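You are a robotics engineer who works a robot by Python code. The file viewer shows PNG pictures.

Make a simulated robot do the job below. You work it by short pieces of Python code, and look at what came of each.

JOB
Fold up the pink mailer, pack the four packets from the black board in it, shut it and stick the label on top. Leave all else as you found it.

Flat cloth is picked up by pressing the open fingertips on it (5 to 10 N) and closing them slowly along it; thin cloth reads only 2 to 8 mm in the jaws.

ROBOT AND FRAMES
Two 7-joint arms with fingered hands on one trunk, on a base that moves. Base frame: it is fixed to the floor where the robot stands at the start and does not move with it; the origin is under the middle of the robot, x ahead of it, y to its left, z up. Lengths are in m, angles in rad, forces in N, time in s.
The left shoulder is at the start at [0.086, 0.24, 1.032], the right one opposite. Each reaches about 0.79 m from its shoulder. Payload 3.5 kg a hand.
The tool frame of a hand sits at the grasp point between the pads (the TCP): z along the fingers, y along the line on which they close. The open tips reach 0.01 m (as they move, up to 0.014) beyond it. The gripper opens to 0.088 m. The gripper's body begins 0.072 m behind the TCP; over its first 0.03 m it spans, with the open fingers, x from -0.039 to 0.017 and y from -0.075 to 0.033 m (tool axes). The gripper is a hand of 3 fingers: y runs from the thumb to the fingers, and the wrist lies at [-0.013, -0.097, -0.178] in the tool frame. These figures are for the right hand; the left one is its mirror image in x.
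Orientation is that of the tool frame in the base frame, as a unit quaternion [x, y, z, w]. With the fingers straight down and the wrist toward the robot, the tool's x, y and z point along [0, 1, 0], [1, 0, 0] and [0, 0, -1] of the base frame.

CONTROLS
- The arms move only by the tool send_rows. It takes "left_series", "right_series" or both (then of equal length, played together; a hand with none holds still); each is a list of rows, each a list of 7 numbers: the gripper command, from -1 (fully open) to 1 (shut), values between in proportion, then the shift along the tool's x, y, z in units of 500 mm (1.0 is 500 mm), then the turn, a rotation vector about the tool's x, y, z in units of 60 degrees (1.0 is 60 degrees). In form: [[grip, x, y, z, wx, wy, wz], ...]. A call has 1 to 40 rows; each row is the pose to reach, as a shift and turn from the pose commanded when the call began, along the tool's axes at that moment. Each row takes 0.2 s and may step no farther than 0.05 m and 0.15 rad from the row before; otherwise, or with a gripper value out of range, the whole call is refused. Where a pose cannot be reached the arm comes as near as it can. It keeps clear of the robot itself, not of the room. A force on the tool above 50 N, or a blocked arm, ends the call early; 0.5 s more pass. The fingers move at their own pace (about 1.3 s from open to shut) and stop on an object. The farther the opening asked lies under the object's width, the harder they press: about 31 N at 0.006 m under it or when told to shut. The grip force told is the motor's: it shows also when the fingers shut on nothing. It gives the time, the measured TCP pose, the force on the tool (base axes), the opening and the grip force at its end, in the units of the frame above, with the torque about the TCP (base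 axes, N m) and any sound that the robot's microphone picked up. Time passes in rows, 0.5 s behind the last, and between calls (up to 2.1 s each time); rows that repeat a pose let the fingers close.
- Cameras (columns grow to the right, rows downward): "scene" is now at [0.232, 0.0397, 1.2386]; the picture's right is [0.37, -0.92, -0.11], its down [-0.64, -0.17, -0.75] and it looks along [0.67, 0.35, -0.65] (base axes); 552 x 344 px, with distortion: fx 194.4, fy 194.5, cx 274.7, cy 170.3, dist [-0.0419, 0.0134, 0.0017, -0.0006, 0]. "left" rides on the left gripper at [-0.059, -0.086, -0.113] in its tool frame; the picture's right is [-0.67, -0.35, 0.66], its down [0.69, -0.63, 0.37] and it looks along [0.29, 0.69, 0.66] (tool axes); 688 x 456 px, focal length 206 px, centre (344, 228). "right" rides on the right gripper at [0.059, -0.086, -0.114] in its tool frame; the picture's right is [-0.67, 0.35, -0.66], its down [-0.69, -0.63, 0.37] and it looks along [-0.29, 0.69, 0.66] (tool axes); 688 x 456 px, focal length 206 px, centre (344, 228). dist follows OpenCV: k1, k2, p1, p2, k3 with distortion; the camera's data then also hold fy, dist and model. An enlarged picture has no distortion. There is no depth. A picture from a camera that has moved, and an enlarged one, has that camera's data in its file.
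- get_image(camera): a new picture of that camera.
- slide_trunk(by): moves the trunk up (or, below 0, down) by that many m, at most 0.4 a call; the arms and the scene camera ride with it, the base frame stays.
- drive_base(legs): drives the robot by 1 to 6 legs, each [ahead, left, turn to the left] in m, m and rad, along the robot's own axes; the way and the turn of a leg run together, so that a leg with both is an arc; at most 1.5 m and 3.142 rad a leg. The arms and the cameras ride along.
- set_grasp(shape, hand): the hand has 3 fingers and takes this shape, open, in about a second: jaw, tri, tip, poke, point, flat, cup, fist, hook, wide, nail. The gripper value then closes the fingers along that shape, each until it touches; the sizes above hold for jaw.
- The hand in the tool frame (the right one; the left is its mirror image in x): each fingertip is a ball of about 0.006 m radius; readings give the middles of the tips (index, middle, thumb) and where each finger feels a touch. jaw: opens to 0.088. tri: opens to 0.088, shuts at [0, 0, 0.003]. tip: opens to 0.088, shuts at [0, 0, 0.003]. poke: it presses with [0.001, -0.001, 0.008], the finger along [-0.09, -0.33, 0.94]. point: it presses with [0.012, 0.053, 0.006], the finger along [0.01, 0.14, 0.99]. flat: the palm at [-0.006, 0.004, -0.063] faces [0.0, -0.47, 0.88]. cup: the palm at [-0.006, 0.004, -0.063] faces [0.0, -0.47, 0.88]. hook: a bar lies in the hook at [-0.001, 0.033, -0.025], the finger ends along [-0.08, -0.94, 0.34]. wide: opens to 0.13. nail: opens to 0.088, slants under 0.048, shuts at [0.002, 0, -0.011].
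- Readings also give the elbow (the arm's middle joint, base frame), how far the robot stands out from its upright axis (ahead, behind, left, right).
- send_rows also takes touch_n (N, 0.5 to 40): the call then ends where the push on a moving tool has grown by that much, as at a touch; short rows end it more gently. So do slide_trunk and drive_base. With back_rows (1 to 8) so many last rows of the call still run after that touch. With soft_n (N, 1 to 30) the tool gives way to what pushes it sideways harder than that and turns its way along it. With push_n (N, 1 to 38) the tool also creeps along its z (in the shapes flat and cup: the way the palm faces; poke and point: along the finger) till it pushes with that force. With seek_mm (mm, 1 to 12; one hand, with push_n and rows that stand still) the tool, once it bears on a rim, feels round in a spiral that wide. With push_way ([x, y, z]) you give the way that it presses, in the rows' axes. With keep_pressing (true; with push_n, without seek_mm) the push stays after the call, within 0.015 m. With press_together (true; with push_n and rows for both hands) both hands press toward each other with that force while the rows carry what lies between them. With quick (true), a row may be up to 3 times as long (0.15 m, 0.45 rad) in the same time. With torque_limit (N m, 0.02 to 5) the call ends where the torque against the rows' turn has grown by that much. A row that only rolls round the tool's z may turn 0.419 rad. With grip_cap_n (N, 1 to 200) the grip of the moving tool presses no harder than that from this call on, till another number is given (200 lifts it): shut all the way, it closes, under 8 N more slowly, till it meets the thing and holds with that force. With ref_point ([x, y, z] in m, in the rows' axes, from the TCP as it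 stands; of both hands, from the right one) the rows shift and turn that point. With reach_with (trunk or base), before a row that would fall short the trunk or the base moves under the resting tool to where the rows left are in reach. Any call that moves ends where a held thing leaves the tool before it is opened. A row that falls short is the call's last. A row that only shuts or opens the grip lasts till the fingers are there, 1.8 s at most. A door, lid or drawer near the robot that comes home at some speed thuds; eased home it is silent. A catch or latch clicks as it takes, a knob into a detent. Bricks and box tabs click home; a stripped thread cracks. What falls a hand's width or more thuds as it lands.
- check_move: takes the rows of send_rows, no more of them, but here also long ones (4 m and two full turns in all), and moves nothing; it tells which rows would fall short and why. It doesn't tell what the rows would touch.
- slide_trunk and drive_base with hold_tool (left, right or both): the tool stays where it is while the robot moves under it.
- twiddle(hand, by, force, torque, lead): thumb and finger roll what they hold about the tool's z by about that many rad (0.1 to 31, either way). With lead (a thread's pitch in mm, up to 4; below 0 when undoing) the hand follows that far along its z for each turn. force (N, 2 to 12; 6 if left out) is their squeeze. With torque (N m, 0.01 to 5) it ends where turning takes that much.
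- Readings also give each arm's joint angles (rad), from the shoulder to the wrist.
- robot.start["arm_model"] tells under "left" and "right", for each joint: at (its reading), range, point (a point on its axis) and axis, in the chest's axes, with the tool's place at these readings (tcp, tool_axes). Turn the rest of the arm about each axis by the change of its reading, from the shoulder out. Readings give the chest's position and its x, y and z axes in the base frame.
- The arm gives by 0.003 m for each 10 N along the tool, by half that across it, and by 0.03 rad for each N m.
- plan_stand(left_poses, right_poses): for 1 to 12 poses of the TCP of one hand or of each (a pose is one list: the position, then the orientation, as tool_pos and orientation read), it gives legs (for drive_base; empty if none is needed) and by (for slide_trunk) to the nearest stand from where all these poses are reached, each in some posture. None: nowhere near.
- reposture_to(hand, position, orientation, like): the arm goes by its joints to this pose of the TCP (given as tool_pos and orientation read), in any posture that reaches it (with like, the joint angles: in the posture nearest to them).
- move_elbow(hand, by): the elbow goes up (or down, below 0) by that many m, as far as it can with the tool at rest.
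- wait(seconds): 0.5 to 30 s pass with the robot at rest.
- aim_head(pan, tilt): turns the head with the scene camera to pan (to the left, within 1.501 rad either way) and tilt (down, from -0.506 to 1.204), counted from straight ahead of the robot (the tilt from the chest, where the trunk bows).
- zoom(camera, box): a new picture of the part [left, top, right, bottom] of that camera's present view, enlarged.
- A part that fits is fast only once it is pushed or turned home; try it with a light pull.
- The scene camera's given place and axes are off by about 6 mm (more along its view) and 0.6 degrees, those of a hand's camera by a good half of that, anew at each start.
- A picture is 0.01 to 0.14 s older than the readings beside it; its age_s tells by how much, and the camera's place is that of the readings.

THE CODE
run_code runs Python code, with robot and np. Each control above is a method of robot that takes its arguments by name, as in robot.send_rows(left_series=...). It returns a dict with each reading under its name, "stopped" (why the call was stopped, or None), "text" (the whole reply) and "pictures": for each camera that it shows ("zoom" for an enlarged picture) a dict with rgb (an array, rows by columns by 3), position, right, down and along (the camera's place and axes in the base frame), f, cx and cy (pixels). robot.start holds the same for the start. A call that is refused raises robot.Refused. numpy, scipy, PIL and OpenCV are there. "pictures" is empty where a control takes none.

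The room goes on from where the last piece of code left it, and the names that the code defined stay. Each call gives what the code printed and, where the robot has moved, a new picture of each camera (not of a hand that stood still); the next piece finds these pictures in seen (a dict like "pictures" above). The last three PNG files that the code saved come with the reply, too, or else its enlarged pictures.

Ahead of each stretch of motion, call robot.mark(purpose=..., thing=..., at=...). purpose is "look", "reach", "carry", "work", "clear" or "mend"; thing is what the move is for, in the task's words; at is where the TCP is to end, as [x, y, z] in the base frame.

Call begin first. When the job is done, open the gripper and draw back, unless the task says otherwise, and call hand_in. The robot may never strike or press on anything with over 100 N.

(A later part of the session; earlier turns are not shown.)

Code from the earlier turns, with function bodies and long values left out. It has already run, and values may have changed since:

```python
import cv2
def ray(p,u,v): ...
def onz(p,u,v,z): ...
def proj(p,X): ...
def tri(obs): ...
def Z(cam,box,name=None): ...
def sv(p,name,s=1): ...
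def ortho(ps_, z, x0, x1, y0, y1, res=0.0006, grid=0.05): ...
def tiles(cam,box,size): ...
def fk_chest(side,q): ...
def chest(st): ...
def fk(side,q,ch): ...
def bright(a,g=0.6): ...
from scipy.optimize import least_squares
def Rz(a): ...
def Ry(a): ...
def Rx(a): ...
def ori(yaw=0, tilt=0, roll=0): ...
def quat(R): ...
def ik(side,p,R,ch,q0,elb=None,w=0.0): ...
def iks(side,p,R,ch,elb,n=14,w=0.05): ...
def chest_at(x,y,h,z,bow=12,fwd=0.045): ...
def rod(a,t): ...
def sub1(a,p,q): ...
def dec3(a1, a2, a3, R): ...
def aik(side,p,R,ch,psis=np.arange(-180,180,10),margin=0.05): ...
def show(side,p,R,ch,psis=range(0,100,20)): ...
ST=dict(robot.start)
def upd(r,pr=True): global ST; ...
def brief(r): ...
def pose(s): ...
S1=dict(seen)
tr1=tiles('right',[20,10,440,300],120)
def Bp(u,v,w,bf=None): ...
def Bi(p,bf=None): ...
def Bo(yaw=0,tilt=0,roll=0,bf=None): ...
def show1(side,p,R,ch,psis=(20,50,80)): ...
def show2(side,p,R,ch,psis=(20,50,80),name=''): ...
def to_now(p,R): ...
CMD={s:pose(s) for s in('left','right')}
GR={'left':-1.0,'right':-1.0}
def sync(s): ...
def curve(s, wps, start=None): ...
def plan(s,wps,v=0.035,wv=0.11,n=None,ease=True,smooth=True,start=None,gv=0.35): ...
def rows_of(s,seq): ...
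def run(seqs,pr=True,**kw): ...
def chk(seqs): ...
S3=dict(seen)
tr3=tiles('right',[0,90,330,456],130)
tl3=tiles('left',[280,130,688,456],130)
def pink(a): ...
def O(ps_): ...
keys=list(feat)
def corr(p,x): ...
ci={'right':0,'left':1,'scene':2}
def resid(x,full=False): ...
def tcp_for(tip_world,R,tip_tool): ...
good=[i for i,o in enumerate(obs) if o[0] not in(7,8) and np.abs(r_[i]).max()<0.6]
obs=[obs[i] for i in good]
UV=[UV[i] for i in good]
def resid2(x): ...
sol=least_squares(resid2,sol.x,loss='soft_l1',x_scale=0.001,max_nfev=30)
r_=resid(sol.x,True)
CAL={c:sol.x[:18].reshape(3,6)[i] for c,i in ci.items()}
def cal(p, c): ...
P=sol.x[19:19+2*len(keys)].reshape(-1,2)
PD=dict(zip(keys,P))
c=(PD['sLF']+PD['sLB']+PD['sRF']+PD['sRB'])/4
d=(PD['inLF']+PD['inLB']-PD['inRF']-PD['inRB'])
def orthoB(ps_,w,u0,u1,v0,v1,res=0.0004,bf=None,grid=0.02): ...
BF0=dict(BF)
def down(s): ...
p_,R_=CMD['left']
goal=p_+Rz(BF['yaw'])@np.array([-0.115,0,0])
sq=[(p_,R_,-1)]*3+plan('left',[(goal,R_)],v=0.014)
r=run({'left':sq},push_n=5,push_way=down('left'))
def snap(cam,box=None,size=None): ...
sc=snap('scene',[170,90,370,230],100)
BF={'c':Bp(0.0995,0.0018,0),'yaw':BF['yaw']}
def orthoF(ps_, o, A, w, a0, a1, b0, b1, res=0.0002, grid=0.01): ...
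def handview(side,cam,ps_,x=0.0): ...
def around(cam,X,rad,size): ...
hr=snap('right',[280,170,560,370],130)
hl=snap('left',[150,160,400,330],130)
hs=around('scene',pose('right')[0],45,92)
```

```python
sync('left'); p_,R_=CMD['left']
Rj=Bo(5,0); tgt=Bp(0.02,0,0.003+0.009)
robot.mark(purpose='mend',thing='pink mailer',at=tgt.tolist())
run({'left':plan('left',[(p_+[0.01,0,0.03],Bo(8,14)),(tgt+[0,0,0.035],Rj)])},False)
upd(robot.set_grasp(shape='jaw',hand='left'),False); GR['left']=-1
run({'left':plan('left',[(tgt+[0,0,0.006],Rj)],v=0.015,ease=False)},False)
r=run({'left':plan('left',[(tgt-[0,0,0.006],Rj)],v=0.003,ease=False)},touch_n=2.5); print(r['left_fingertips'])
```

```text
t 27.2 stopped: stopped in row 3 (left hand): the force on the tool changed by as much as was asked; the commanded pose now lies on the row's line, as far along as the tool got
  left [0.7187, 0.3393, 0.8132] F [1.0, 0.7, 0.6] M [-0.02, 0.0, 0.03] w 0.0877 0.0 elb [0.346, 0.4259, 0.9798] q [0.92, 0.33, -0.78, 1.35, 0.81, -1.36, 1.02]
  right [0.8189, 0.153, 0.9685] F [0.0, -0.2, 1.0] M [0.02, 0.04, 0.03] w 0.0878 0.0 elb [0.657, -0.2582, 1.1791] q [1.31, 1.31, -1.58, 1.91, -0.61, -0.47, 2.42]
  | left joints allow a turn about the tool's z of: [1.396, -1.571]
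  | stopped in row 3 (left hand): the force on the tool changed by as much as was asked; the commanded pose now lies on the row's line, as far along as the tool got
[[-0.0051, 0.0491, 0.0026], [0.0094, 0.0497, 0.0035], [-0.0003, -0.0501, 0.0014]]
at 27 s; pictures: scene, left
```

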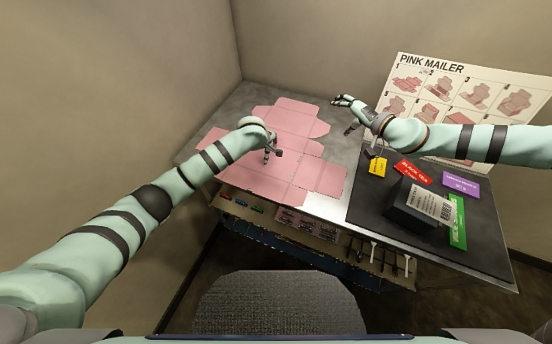

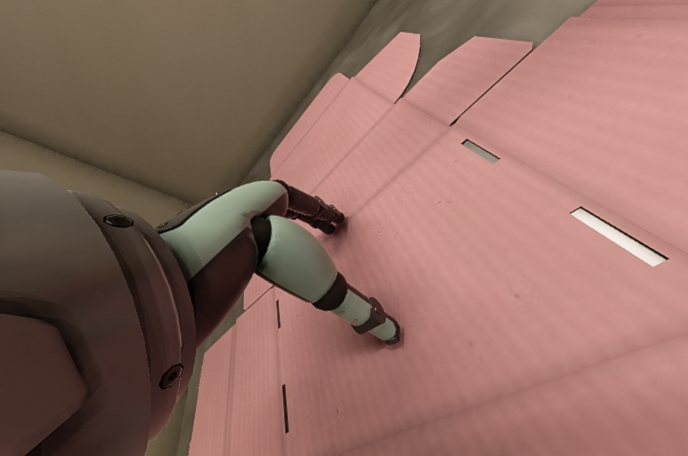

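```python
# template of the flat blank in its own frame, for locating it
def blank_polys():
    D={}
    D['base']=[(-.069,-.112),(.069,-.112),(.069,.112),(-.069,.112)]
    D['front']=[(-.069,-.1095),(-.069,.1095),(-.147,.1095),(-.147,.011),(-.1365,0),(-.147,-.011),(-.147,-.1095)]
    D['back']=[(.069,-.1095),(.1465,-.1095),(.1465,.1095),(.069,.1095)]
    D['lid']=[(.1465,-.102),(.280,-.102),(.280,.102),(.1465,.102)]
    D['tuck']=[(.28,-.097),(.331,-.097),(.346,-.091),(.3525,-.075),(.3525,.075),(.346,.091),(.331,.097),(.28,.097)]
    for n,s in(('L',1),('R',-1)):
        D['out'+n]=[(-.0705,s*.112),(.0705,s*.112),(.0705,s*.191),(-.0705,s*.191)]
        D['strip'+n]=[(-.066,s*.191),(.066,s*.191),(.066,s*.197),(-.066,s*.197)]
        D['in'+n]=[(-.066,s*.197),(.066,s*.197),(.0635,s*.2735),(.048,s*.2735),(.047,s*.2765),(.025,s*.2765),(.024,s*.2735),(-.024,s*.2735),(-.025,s*.2765),(-.047,s*.2765),(-.048,s*.2735),(-.0635,s*.2735)]
        for m,t in(('F',-1),('B',1)):
            D['ear'+m+n]=[(t*.0715,s*.1095),(t*.0715,s*.171),(t*.075,s*.1745),(t*.129,s*.1745),(t*.142,s*.150),(t*.1445,s*.1095)]
        D['dust'+n]=[(.149,s*.102),(.153,s*.118),(.163,s*.136),(.181,s*.154),(.205,s*.1705),(.25,s*.1705),(.274,s*.102)]
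    return D
POLY=blank_polys()
HINGE={'front':('base',(-.069,0),(0,1)),'back':('base',(.069,0),(0,-1)),'lid':('back',(.1465,0),(0,-1)),'tuck':('lid',(.28,0),(0,-1))}
for n,s in(('L',1),('R',-1)):
    HINGE['out'+n]=('base',(0,s*.112),(s,0));HINGE['strip'+n]=('out'+n,(0,s*.191),(s,0));HINGE['in'+n]=('strip'+n,(0,s*.197),(s,0))
    HINGE['earF'+n]=('front',(0,s*.1095),(s,0));HINGE['earB'+n]=('back',(0,s*.1095),(s,0));HINGE['dust'+n]=('lid',(0,s*.102),(s,0))
ANG={k:0.0 for k in HINGE}; HW=0.0015
def panelT(name,ang):
    if name=='base': return np.eye(3),np.zeros(3)
    par,o,a=HINGE[name];R,t=panelT(par,ang);o=np.array([*o,HW]);Ri=rod(np.array([*a,0.]),np.radians(ang[name]))
    return R@Ri,R@(o-Ri@o)+t
def PP(name,u,v,w=0.0015,ang=None,bf=None):
    R,t=panelT(name,ang or ANG);return Bp(*(R@np.array([u,v,w])+t),bf)
def overlay(p,ang=None,bf=None,s=2,w=0.003,col=(0,255,255),g=0.8):
    im=cv2.resize(bright(p['rgb'],g),None,fx=s,fy=s,interpolation=cv2.INTER_CUBIC)
    for k,poly in POLY.items():
        X=np.array([PP(k,u,v,w,ang,bf) for u,v in poly]);X=np.vstack([np.linspace(X[i],X[(i+1)%len(X)],8) for i in range(len(X))])
        uv=proj(p,X)
        for a,b in zip(uv[:-1],uv[1:]):
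            if np.abs(np.r_[a,b]).max()<5000: cv2.line(im,tuple(int(x) for x in((a+.5)*s-.5)*8),tuple(int(x) for x in((b+.5)*s-.5)*8),col,1,cv2.LINE_AA,3)
    return im
def ZC(cam,box): return cal(Z(cam,box),cam)
p_,R_=CMD['left']; goal=p_+Rz(BF['yaw'])@np.array([-0.035,0,0])
robot.mark(purpose='work',thing='pink mailer',at=(p_+Rz(BF['yaw'])@np.array([-0.099,0,0])).tolist())
r=run({'left':[(p_,R_,-1)]*3+plan('left',[(goal,R_)],v=0.01)},push_n=5,push_way=down('left')); print(r['left_fingertips'])
sv(overlay(ZC('scene',[180,90,360,215]),bf={'c':Bp(-0.035,0,0),'yaw':BF['yaw']},s=2.4),'a.png')
```

```text
t 29.5 stopped: None
  left [0.6845, 0.3354, 0.8124] F [2.5, -0.4, 6.0] M [0.08, -0.29, -0.06] w 0.0877 0.1 elb [0.3195, 0.4357, 0.965] q [0.83, 0.38, -0.78, 1.53, 0.78, -1.43, 1.09]
  right [0.8177, 0.1516, 0.9677] F [0.0, 0.6, -0.3] M [-0.02, 0.02, 0.02] w 0.0878 0.1 elb [0.657, -0.2582, 1.1791] q [1.31, 1.31, -1.58, 1.91, -0.61, -0.47, 2.42]
  | left_touch: [-, [0.008, 0.054, 0.0092], -]
  | left joints allow a turn about the tool's z of: [1.745, -1.571]
[[-0.0051, 0.0491, 0.0026], [0.0087, 0.0514, 0.0026], [-0.0003, -0.0501, 0.0014]]
at 29 s; pictures: scene, left, a.png
```

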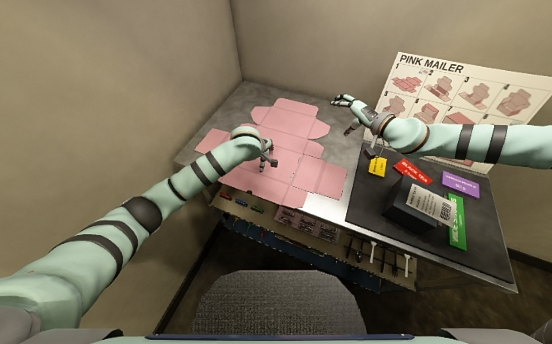

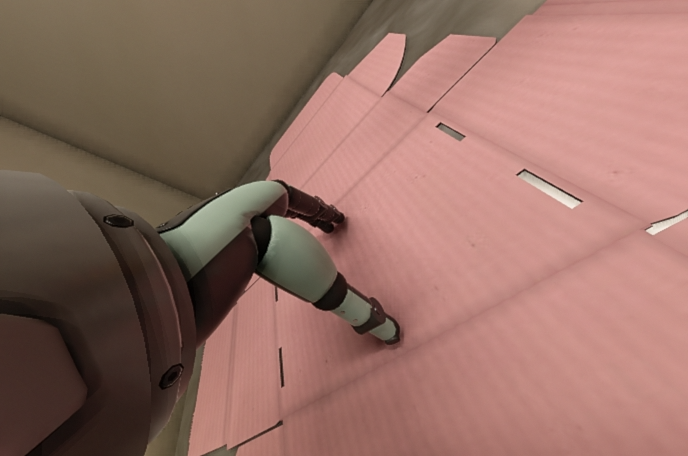

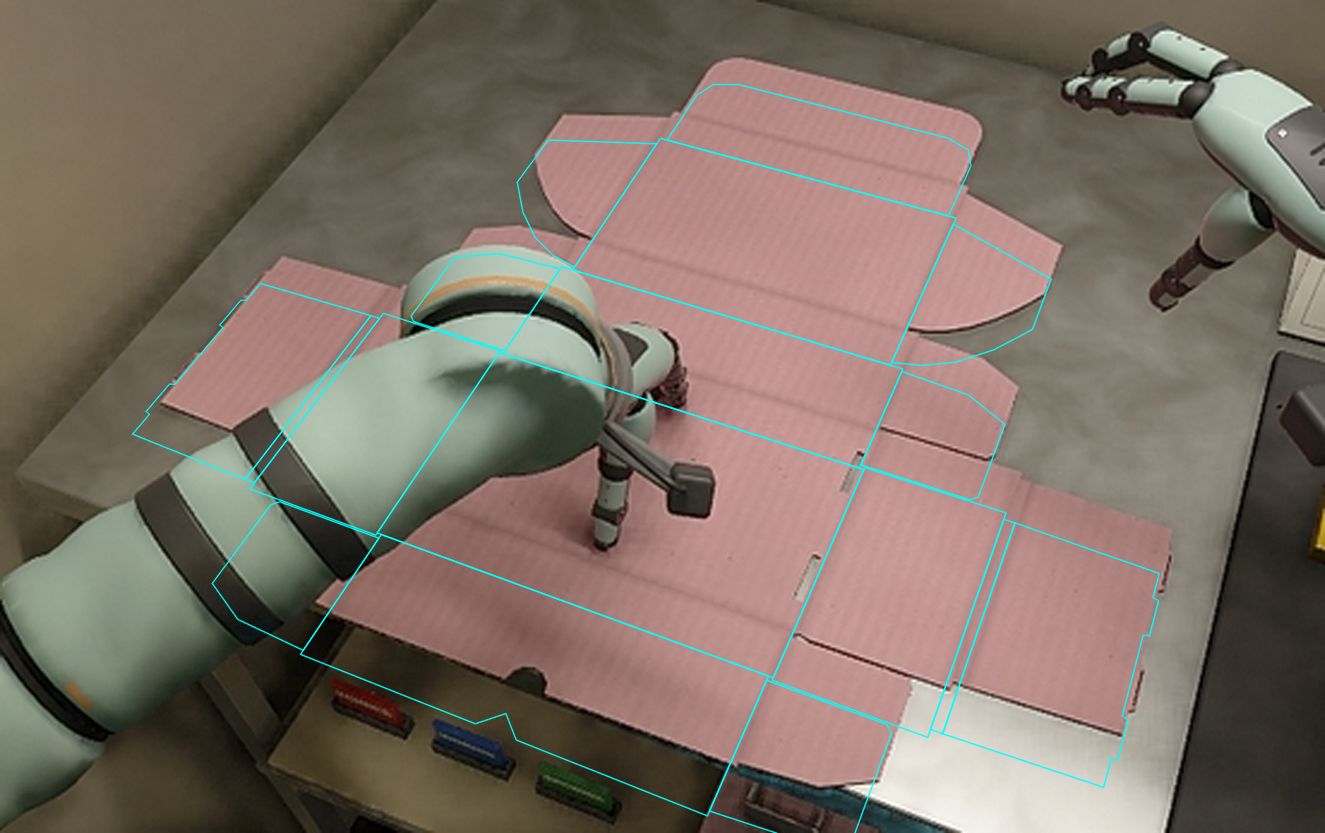

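```python
def locate_flat(ps_,bf,feats=((.036,.1055),(-.036,.1055),(.036,-.1055),(-.036,-.1055),(.063,-.2735),(-.063,-.2735),(.063,.2735),(.25,-.1705),(.25,.1705),(.34,-.09),(.34,.09),(-.129,-.1745),(.129,-.1745))):
    res=0.0005;m=pink(orthoB(ps_,0.003,-0.22,0.42,-0.34,0.34,res,bf,0));A=[];Bq=[]
    for u,v in feats:
        rr=int(round((0.42-u)/res));cc=int(round((0.34-v)/res));h=36;s=36
        T=REFB[rr-h:rr+h,cc-h:cc+h];I=m[rr-h-s:rr+h+s,cc-h-s:cc+h+s]
        q=cv2.matchTemplate(I,T,cv2.TM_CCOEFF_NORMED);_,mx,_,(a,b)=cv2.minMaxLoc(q)
        if mx>0.85: A.append([u,v]);Bq.append([u-(b-s)*res,v-(a-s)*res])
    A=np.array(A);Bq=np.array(Bq)
    f=lambda x:((A@Rz(x[2])[:2,:2].T+x[:2])-Bq).ravel()*1000
    s=least_squares(f,np.zeros(3),loss='soft_l1');print('n',len(A),'shift',s.x.round(4),'res mm',np.abs(s.fun).max().round(1))
    return {'c':Bp(s.x[0],s.x[1],0,bf),'yaw':bf['yaw']+s.x[2]}
REFB=pink(orthoB([cal(p,'right') for p in [S1['right']]+tr1],0.003,-0.22,0.42,-0.34,0.34,0.0005,BF0,0))
sc=snap('scene',[170,90,370,230],100); lc=snap('left',[180,0,688,456],200)
BF=locate_flat(sc,{'c':Bp(-0.009,0,0),'yaw':BF['yaw']}); print(BF); print(locate_flat(lc,BF))
sv(bright(orthoB(sc,0.0,-0.2,0.05,-0.3,0.3,0.0005)),'a.png')
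print('table edge u (from first view)',Bi(Bp(-0.1605,0,0,BF0)))
```

```text
n 11 shift [ 0.003 -0.002  0.469] res mm 1.3
{'c': array([0.693, 0.336, 0.8  ]), 'yaw': np.float64(5.8156081230820345)}
n 8 shift [0.001 0.001 0.206] res mm 6.0
{'c': array([0.693, 0.337, 0.8  ]), 'yaw': np.float64(6.021583632114514)}
table edge u (from first view) [-0.139  0.001  0.   ]
at 29 s; pictures: a.png
```

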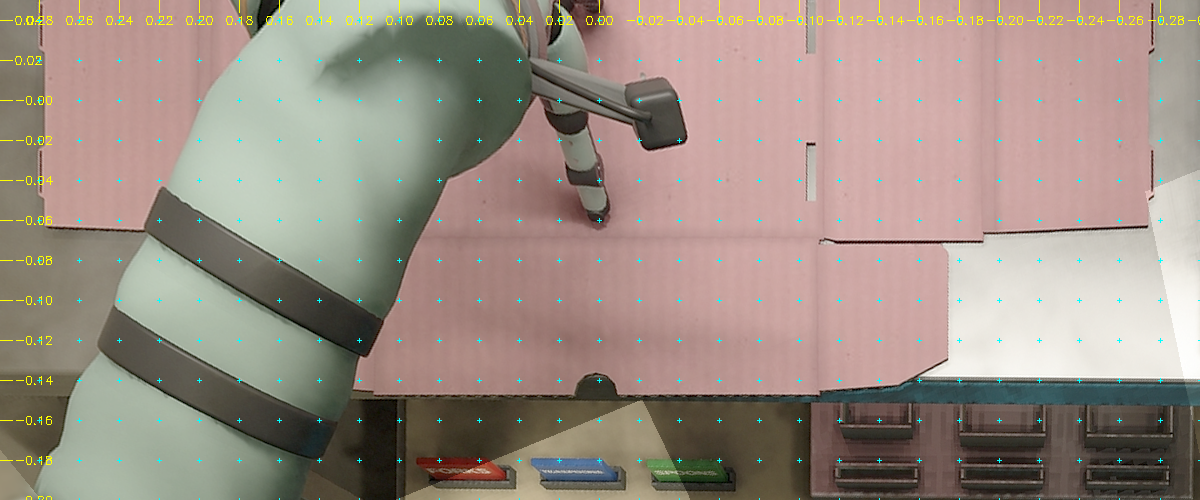

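```python
from matplotlib.path import Path as _P
```

```text
Traceback (most recent call last):
  File "code29", line 2, in <module>
    from matplotlib.path import Path as _P
ModuleNotFoundError: No module named 'matplotlib'
at 29 s; pictures: none, as the robot has not moved
```

```python
SHAPE={'left':'jaw','right':'jaw'}
def tips_of(shape,g):
    t=(g+1)/2
    if shape=='jaw':
        return np.array([[.005,.049-.043*t,.0025],[-.009,.05-.044*t,.003],[0,-.05+.043*t,.001+.002*t]])
    if shape=='poke': return np.array([[.0016,.0005,.0028],[-.0078,-.0027,-.038],[.0047,-.003,-.033]])
    if shape in NAILT: return NAILT[shape](g)
NAILT={}
def spheres(side,shape,g):
    I,M,T=tips_of(shape,g);caps=[]
    def chain(name,base,tip,L,out,r0,r1,frac):
        base=np.array(base);d=np.linalg.norm(tip-base);h=np.sqrt(max(L*L-d*d,0))/2*0.95
        n=np.array(out,float);e=(tip-base)/d;n-=e*(e@n);n/=np.linalg.norm(n);k=base+(tip-base)*frac+n*h
        caps.append((name+'1',base,k,r0,r1));caps.append((name+'2',k,tip,r1,0.006))
    chain('index',[.011,.025,-.063],I,.0715,[0,1,0],.009,.008,.55)
    chain('middle',[-.012,.025,-.068],M,.078,[0,1,0],.009,.008,.55)
    chain('thumb',[.006,-.022,-.072],T,.0785,[0,-1,0],.014,.0095,.5)
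    for x in(-.012,.006): caps.append(('palm',np.array([x-.006,-.04,-.102]),np.array([x,.018,-.068]),.013,.012))
    ax=np.array([0,.602,.799]);W=np.array([-.013,-.097,-.178])
    out=[]
    for nm,a,b,r0,r1 in caps:
        for t in np.linspace(0,1,7): out.append((nm,a+(b-a)*t,r0+(r1-r0)*t))
    e2=np.array([0,.799,-.602])
    for an in np.arange(0,6.28,.5236):
        for dd in(.077,.058): out.append(('flange',W+ax*dd+.026*(np.cos(an)*np.array([1,0,0])+np.sin(an)*e2),.009))
    out.append(('wrist',W,.056));out.append(('wrist',W+ax*.03,.04))
    c=np.array([.059,-.086,-.114])-.008*np.array([-.29,.69,.66]);rt=np.array([-.67,.35,-.66])
    for k in(-.006,.006): out.append(('cam',c+k*rt,.018))
    for t in(.3,.55,.8): out.append(('bracket',c+(W+ax*.05-c)*t,.009))
    P=np.array([o[1] for o in out]);
    if side=='left': P=P*[-1,1,1]
    return [o[0] for o in out],P,np.array([o[2] for o in out])
def hand_w(side,p,R,g,shape=None,elbow=None):
    n,P,r=spheres(side,shape or SHAPE[side],g);P=p+P@R.T
    if elbow is not None:
        W=P[n.index('wrist')];ex=[W+(elbow-W)*t for t in np.linspace(.15,1,8)]
        P=np.vstack([P,ex]);r=np.r_[r,[.046]*8];n=n+['forearm']*8
    return n,P,r
def dpoly(P2,poly):
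    poly=np.array(poly);a=poly;b=np.roll(poly,-1,0);d=b-a
    t=np.clip(((P2[:,None]-a)*d).sum(2)/(d*d).sum(1),0,1);D=np.linalg.norm(P2[:,None]-a-t[...,None]*d,axis=2).min(1)
    y=P2[:,1:2];x=P2[:,0:1];cr=((a[:,1]>y)!=(b[:,1]>y))&(x<d[:,0]*(y-a[:,1])/np.where(d[:,1]==0,1e-12,d[:,1])+a[:,0])
    return np.where(cr.sum(1)%2==1,0,D)
TEDGE=(Bp(-0.1608,0,0,BF0),Rz(BF0['yaw']))
def clear(H,ang=None,bf=None,other=None,thr=0.008):
    n,P,r=H;Q=Bi(P,bf);res={}
    def put(k,d):
        for i in np.where(d<thr)[0]:
            key=f'{n[i]}-{k}';res[key]=min(res.get(key,9),d[i])
    for k,poly in POLY.items():
        R,t=panelT(k,ang or ANG);L=(Q-t)@R
        put(k,np.hypot(dpoly(L[:,:2],poly),L[:,2]-HW)-HW-r)
    T=(P-TEDGE[0])@TEDGE[1]
    put('table',np.hypot(np.maximum(-T[:,0],0),np.maximum(np.maximum(T[:,2],-0.035-T[:,2]),0))-r)
    put('wall',0.312-T[:,1]-r-0.02)
    if other is not None:
        D=np.linalg.norm(P[:,None]-other[1][None],axis=2)-r[:,None]-other[2][None]
        for i in np.where(D.min(1)<0.025)[0]:
            key=f'{n[i]}-OTHER {other[0][D[i].argmin()]}';res[key]=min(res.get(key,9),D[i].min())
    return {k:int(round(v*1000)) for k,v in res.items()}
def tipw(side,shape,g,i): return tips_of(shape,g)[i]*([-1,1,1] if side=='left' else [1,1,1])
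def A(**k): return {**ANG,**k}
# right hand holds; left thumb sweeps the front wall
Rh=Bo(65,3); ph=Bp(0.04,-0.065,0.012); HR=hand_w('right',ph,Rh,1)
show2('right',ph,Rh,chest(ST))
gL=-0.1
def front_pose(phi,r=0.064,tilt=None,v=0.04):
    a=np.radians(phi);X=Bp(-0.069-r*np.cos(a)-0.0075*np.sin(a),v,0.0015+r*np.sin(a)-0.0075*np.cos(a))
    R=Bo(0,tilt if tilt is not None else np.interp(phi,[0,30,115,140],[68,58,35,30]));return tcp_for(X,R,tipw('left','jaw',gL,2)),R
for phi,r0 in((-12,.0785),(0,.0785),(10,.074),(22,.066),(45,.064),(70,.064),(90,.064),(115,.064),(135,.064)):
    p_,R_=front_pose(phi,r0);H=hand_w('left',p_,R_,gL)
    print(phi,p_,clear(H,A(front=max(phi,0)),other=HR),clear(HR,A(front=max(phi,0))))
    show2('left',p_,R_,chest(ST),(40,))
```

```text
-1 20 [ 0.8  0.1 -0.3  1.3  0.9 -1.4  0.1] | 50 [ 0.9  0.4 -0.7  1.3  1.1 -1.1  0.3] | 80 [ 1.2  0.6 -1.2  1.3  1.2 -0.8  0.5]
           1 50 [ 0.9  0.4 -0.7  1.3 -2.7  1.1  2.8]
-12 [0.555 0.362 0.807] {'thumb2-table': -1} {'index2-base': 1, 'middle2-base': 0, 'thumb2-base': 0, 'index2-table': 4, 'middle2-table': 3, 'thumb2-table': 3}
           -1 40 [ 0.   0.5 -0.7  1.6 -2.2 -0.7  2.9]
           1 40 [ 0.   0.5 -0.7  1.6  0.6  0.7 -0.6]
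0 [0.551 0.361 0.823] {'thumb2-front': 0, 'thumb2-table': 3} {'index2-base': 1, 'middle2-base': 0, 'thumb2-base': 0, 'index2-table': 4, 'middle2-table': 3, 'thumb2-table': 3}
           -1 40 [ 0.   0.5 -0.6  1.7 -2.1 -0.7  2.8]
           1 40 [ 0.   0.5 -0.6  1.7  0.7  0.7 -0.7]
10 [0.557 0.362 0.835] {'thumb2-front': -1, 'thumb2-table': 2} {'index2-base': 1, 'middle2-base': 0, 'thumb2-base': 0, 'index2-table': 4, 'middle2-table': 3, 'thumb2-table': 3}
           -1 40 [ 0.   0.5 -0.6  1.8 -2.  -0.5  2.6]
           1 40 [ 0.   0.5 -0.6  1.8  0.9  0.5 -0.8]
22 [0.569 0.363 0.847] {'thumb2-front': 0} {'index2-base': 1, 'middle2-base': 0, 'thumb2-base': 0, 'index2-table': 4, 'middle2-table': 3, 'thumb2-table': 3}
           -1 40 [ 0.1  0.5 -0.6  1.9 -1.6 -0.4  2.3]
           1 40 [ 0.1  0.5 -0.6  1.9  1.3  0.4 -1.1]
45 [0.586 0.365 0.867] {'thumb2-front': 0} {'index2-base': 1, 'middle2-base': 0, 'thumb2-base': 0, 'index2-table': 4, 'middle2-table': 3, 'thumb2-table': 3}
           -1 40 [ 0.1  0.6 -0.6  2.  -0.9 -0.4  1.5]
           1 40 [ 0.1  0.6 -0.6  2.   2.1  0.4 -1.8]
70 [0.61  0.367 0.883] {'thumb2-front': 0} {'index2-base': 1, 'middle2-base': 0, 'thumb2-base': 0, 'index2-table': 4, 'middle2-table': 3, 'thumb2-table': 3}
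           -1 40 [ 0.2  0.5 -0.6  2.  -0.3 -0.6  1.1]
           1 40 [ 0.2  0.5 -0.6  2.   2.6  0.6 -2.4]
90 [0.634 0.37  0.887] {'thumb2-front': 0} {'index2-base': 1, 'middle2-base': 0, 'thumb2-base': 0, 'index2-table': 4, 'middle2-table': 3, 'thumb2-table': 3}
           -1 40 [ 0.4  0.5 -0.6  2.   0.  -0.7  0.9]
           1 40 [ 0.4  0.5 -0.6  2.   2.8  0.7 -2.6]
115 [0.664 0.373 0.882] {'thumb2-front': 0} {'index2-base': 1, 'middle2-base': 0, 'thumb2-base': 0, 'index2-table': 4, 'middle2-table': 3, 'thumb2-table': 3}
           -1 40 [ 0.5  0.5 -0.6  1.8  0.2 -0.8  0.8]
           1 none
135 [0.685 0.375 0.869] {'thumb2-front': 0} {'index2-base': 1, 'middle2-base': 0, 'thumb2-base': 0, 'index2-table': 4, 'middle2-table': 3, 'thumb2-table': 3}
           -1 40 [ 0.6  0.4 -0.6  1.7  0.3 -0.9  0.8]
           1 none
at 29 s; pictures: none, as the robot has not moved
```

```python
def front_pose(phi,r=0.064,tilt=None,v=0.04):
    a=np.radians(phi);X=Bp(-0.069-r*np.cos(a)-0.0075*np.sin(a),v,0.0015+r*np.sin(a)-0.0075*np.cos(a))
    R=Bo(0,tilt if tilt is not None else np.interp(phi,[0,30,115,140],[61,55,35,30]));return tcp_for(X,R,tipw('left','jaw',gL,2)),R
def test(seqs,ang=None,thr=0.004,step=1,angs=None):
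    n=max(len(q) for q in seqs.values());worst={}
    for i in range(0,n,step):
        H={s:hand_w(s,*(seqs[s][min(i,len(seqs[s])-1)] if s in seqs else (*CMD[s],GR[s]))) for s in('left','right')}
        for s in seqs:
            for k,d in clear(H[s],angs[i] if angs else ang,other=H['left' if s=='right' else 'right'],thr=thr).items():
                k=s[0]+':'+k
                if d<worst.get(k,(99,))[0]: worst[k]=(d,i)
    print('near:',worst)
sync('left');sync('right')
Rf=Bo(0,61); tT=tipw('left','jaw',gL,2)
pre=tcp_for(Bp(-0.162,0.04,-0.016),Rf,tT)
sl=plan('left',[(CMD['left'][0]+[-0.01,0,0.03],Bo(4,8),-0.9),(Bp(-0.13,0.035,0.055),Bo(0,40),-0.3),(pre+[-0.012,0,0.02],Bo(0,57),gL),(pre,Rf,gL)])
sr=plan('right',[(ph+[0.02,-0.04,0.09],Bo(62,15),0.6),(ph+[0,0,0.008],Rh,1)],n=len(sl)+2)
test({'left':sl,'right':sr}); chk({'left':sl,'right':sr})
```

```text
near: {}
check: 14 every row is in reach
left fingertips at the last pose, as now bent (base frame): [[0.565, 0.358, 0.851], [0.565, 0.372, 0.853], [0.515, 0.357, 0.766]]
right fingertips at the last pose, as now bent (base frame): [[0.75, 0.324, 0.822], [0.764, 0.32, 0.822], [0.722, 0.229, 0.818]]
at 29 s; pictures: scene
```

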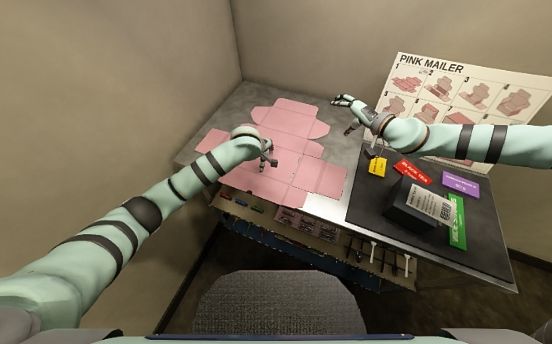

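```python
robot.mark(purpose='reach',thing='front wall of the pink mailer',at=pre.tolist())
r=run({'left':sl,'right':sr}); print(r['left_fingertips'],r['right_fingertips'])
robot.mark(purpose='work',thing='pink mailer (hold its base down)',at=ph.tolist())
r=run({'right':plan('right',[(ph+[0,0,0.0005],Rh,1)],v=0.004,ease=False)+[(ph+[0,0,0.0005],Rh,1)]*4},push_n=10,push_way=down('right'),keep_pressing=True)
sv(overlay(ZC('scene',[180,90,360,215]),s=2.4),'a.png')
pz=ZC('left',[290,220,470,370]); sv(overlay(pz,s=1.8),'b.png')
```

```text
t 33.5 stopped: None
  left [0.539, 0.3605, 0.8092] F [-0.1, -1.0, 0.1] M [0.02, 0.02, -0.01] w 0.0464 0.1 elb [0.0828, 0.223, 0.8741] q [-0.24, -0.04, -0.11, 1.81, -1.19, 0.49, 0.89]
  right [0.7383, 0.2749, 0.8215] F [0.2, -0.3, 0.1] M [0.01, 0.0, 0.01] w 0.0002 30.7 elb [0.662, -0.0082, 1.2166] q [1.82, 0.51, -2.31, 1.43, 0.26, -0.16, 2.04]
  | left joints allow a turn about the tool's z of: [2.967, -0.175]
  | right joints allow a turn about the tool's z of: [2.269, -1.222]
[[-0.0052, 0.0296, 0.0031], [0.0099, 0.0289, 0.0029], [0.0004, -0.0303, 0.0027]] [[0.0053, -0.0031, 0.0001], [-0.0086, 0.0022, 0.003], [-0.0004, 0.0034, 0.0001]]
t 34.9 stopped: None
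  left [0.5378, 0.3592, 0.8102] F [0.8, 0.1, 0.3] M [-0.01, 0.01, -0.01] w 0.0464 0.1 elb [0.0828, 0.223, 0.8741] q [-0.24, -0.04, -0.11, 1.81, -1.19, 0.49, 0.89]
  right [0.7382, 0.2757, 0.8105] F [-0.3, 1.0, 12.3] M [0.04, 0.0, -0.03] w 0.0002 31.3 elb [0.6621, -0.0094, 1.2052] q [1.78, 0.5, -2.29, 1.39, 0.26, -0.16, 2.03]
  | left_mean force: [-0.23, 0.1, -0.46]
  | right_mean force: [-0.16, 0.48, 11.5]
  | right_still pressing with: 10
  | right joints allow a turn about the tool's z of: [2.269, -1.222]
at 35 s; pictures: scene, right, left, a.png, b.png
```

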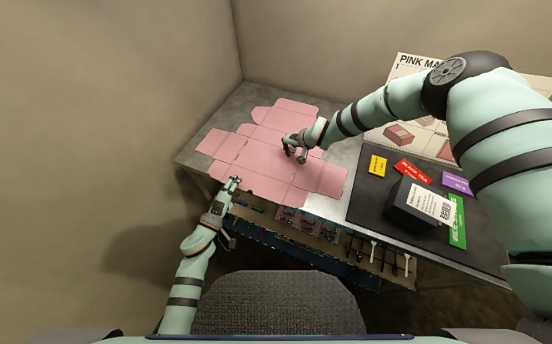

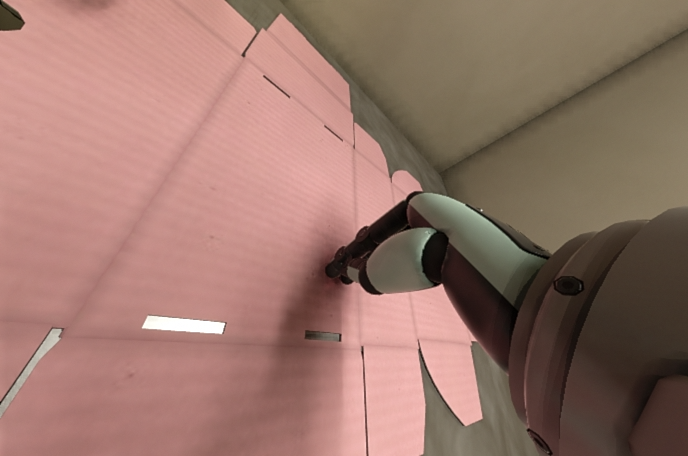

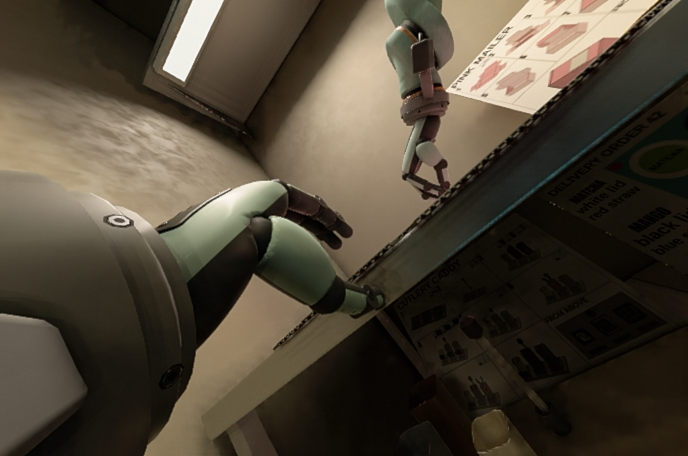

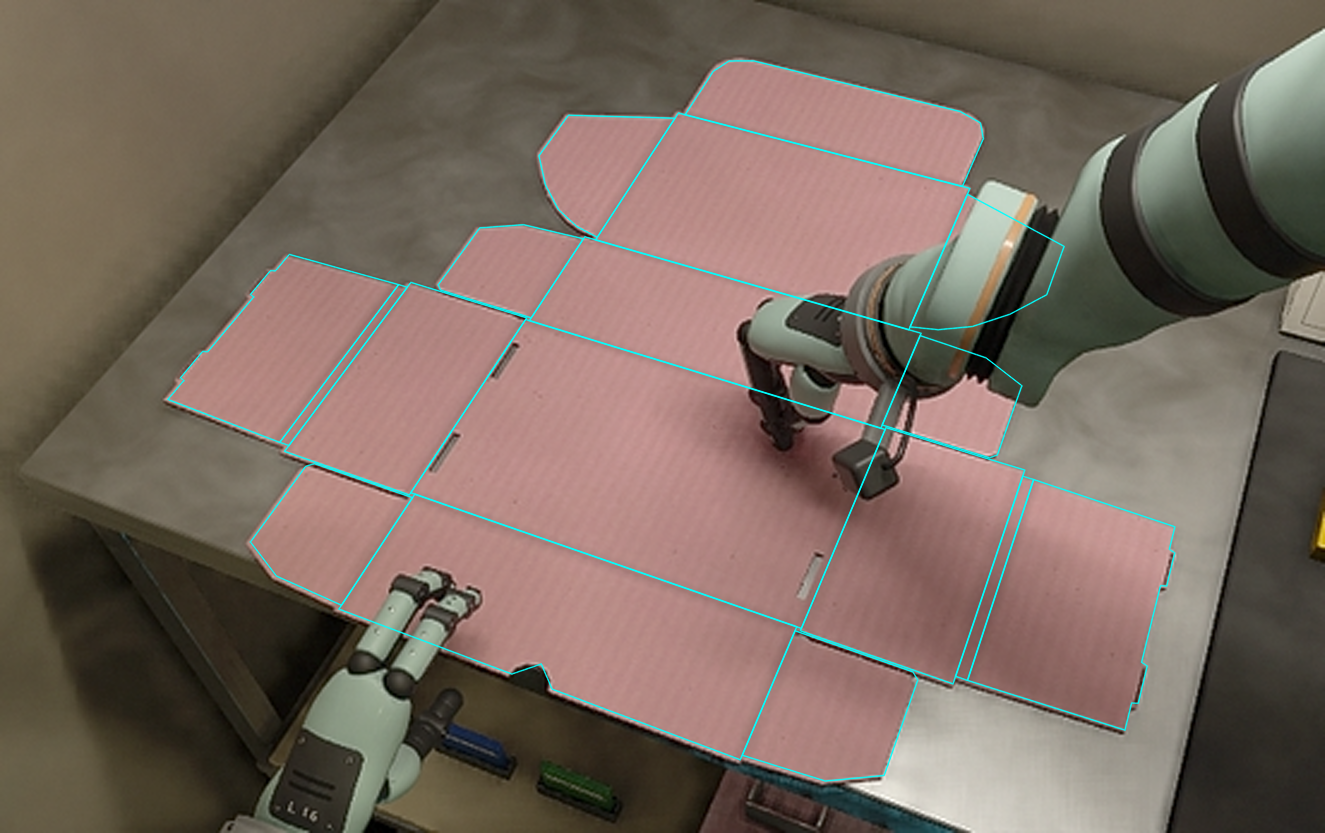

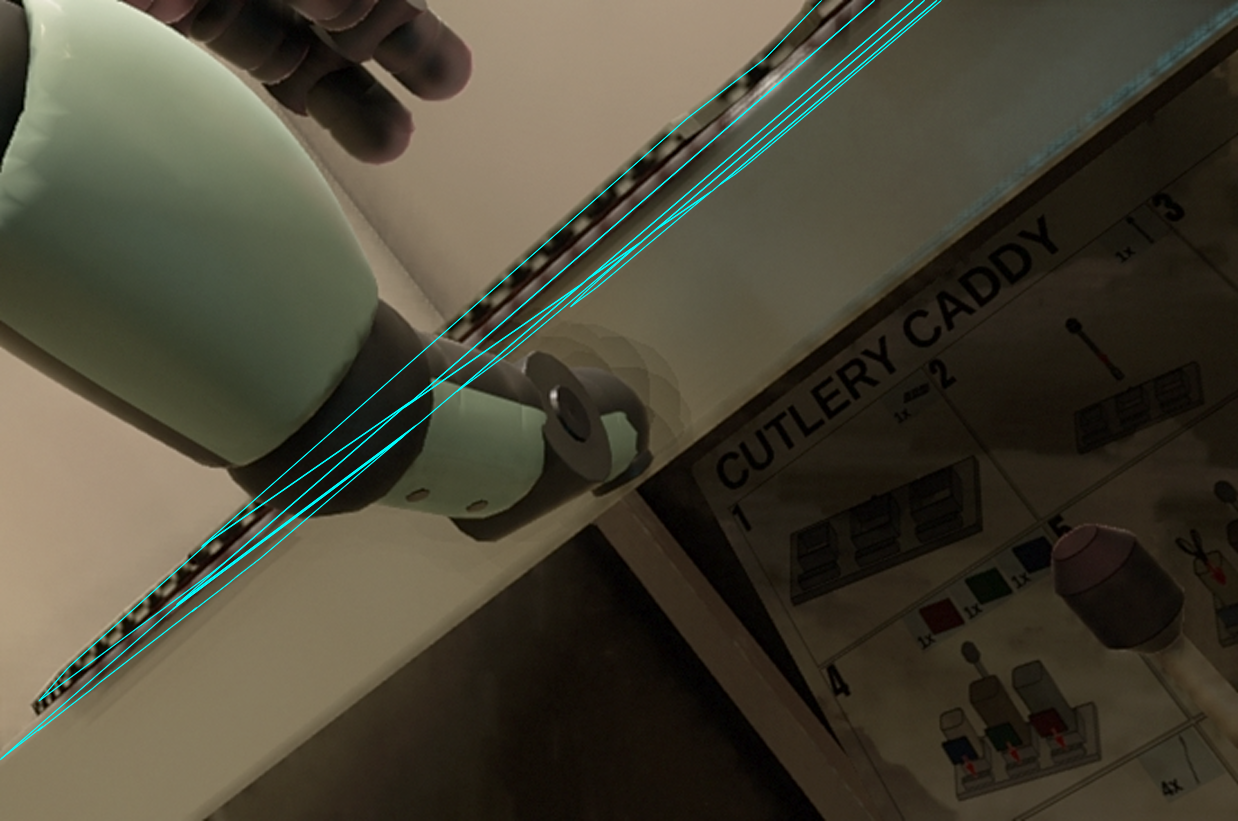

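```python
def front_pose(phi,r=0.064,tilt=None,v=0.04):
    a=np.radians(phi);X=Bp(-0.069-r*np.cos(a)-0.0075*np.sin(a),v,0.0015+r*np.sin(a)-0.0075*np.cos(a))
    R=Bo(0,tilt if tilt is not None else np.interp(phi,[0,30,115,140],[61,55,35,30]));return tcp_for(X,R,tT),R
tT=np.array([0.0004,-0.0303,0.0027])
tp=lambda u,w,t=61:(tcp_for(Bp(u,0.04,w),Bo(0,t),tT),Bo(0,t))
wps=[tp(-0.1468,-0.012),tp(-0.1463,-0.002),tp(-0.1445,0.004),tp(-0.139,0.009),front_pose(20,0.066),front_pose(32,0.064)]
robot.mark(purpose='work',thing='front wall of the pink mailer',at=front_pose(115)[0].tolist())
r=run({'left':plan('left',wps,v=0.007)})
sv(overlay(ZC('scene',[180,110,340,210]),A(front=32),s=2.4),'a.png')
```

```text
t 37.6 stopped: None
  left [0.5739, 0.3648, 0.8524] F [-3.3, 0.4, -2.9] M [0.03, 0.0, -0.03] w 0.0471 0.1 elb [0.085, 0.3738, 0.8839] q [0.01, 0.43, -0.49, 1.97, -0.88, -0.25, 1.31]
  right [0.7405, 0.2777, 0.8137] F [4.3, 2.2, 11.6] M [0.02, 0.04, -0.01] w 0.0002 31.2 elb [0.6646, -0.0096, 1.2054] q [1.79, 0.5, -2.3, 1.4, 0.26, -0.15, 2.03]
  | left_touch: [-, -, [0.0001, -0.0287, -0.0074]]
  | right_still pressing with: 10
  | left joints allow a turn about the tool's z of: [2.443, -0.873]
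  !! off left [-0.003  0.001 -0.003] 0.011
at 38 s; pictures: scene, right, left, a.png
```

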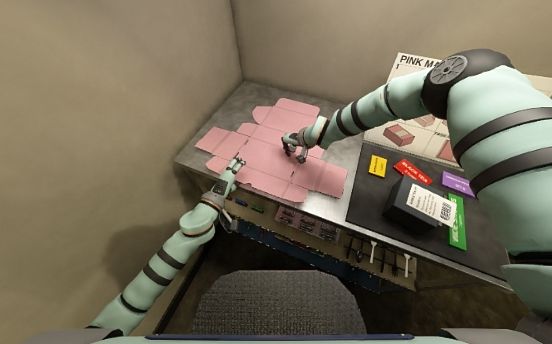

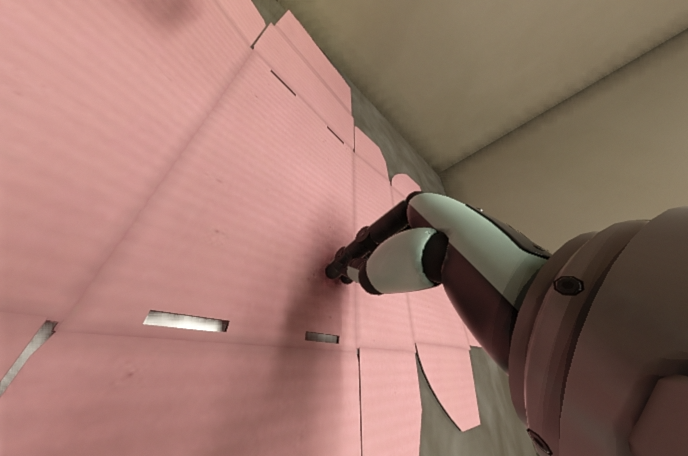

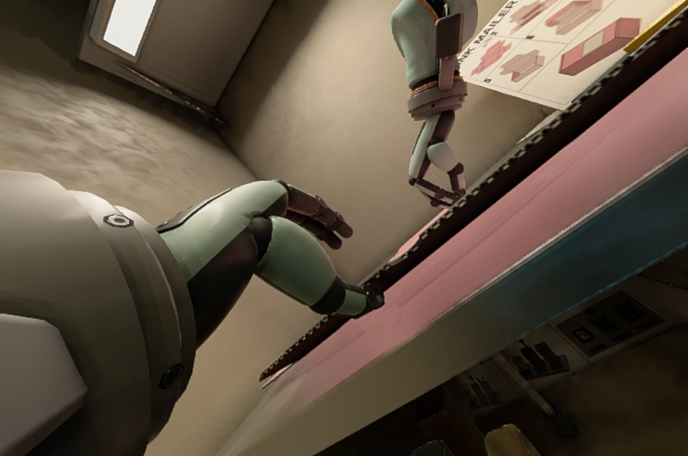

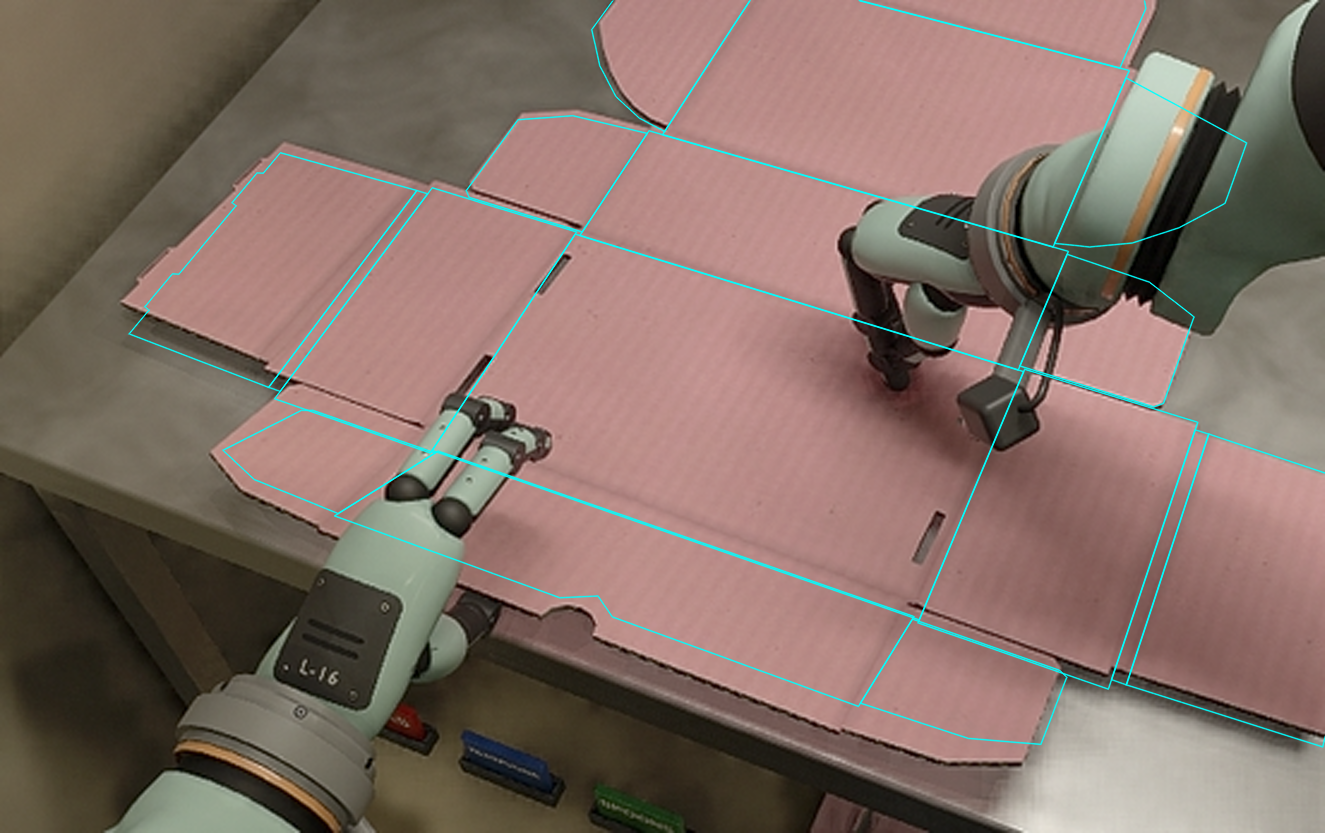

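```python
pa=ZC('scene',[180,110,350,216]); sv(pa,'a.png',2.4)
pb=ZC('left',[240,130,600,420]); sv(bright(pb['rgb']),'b.png',2)
pc=ZC('right',[0,0,500,456]); sv(pc,'c.png',2)
```

```text
at 38 s; pictures: a.png, b.png, c.png
```

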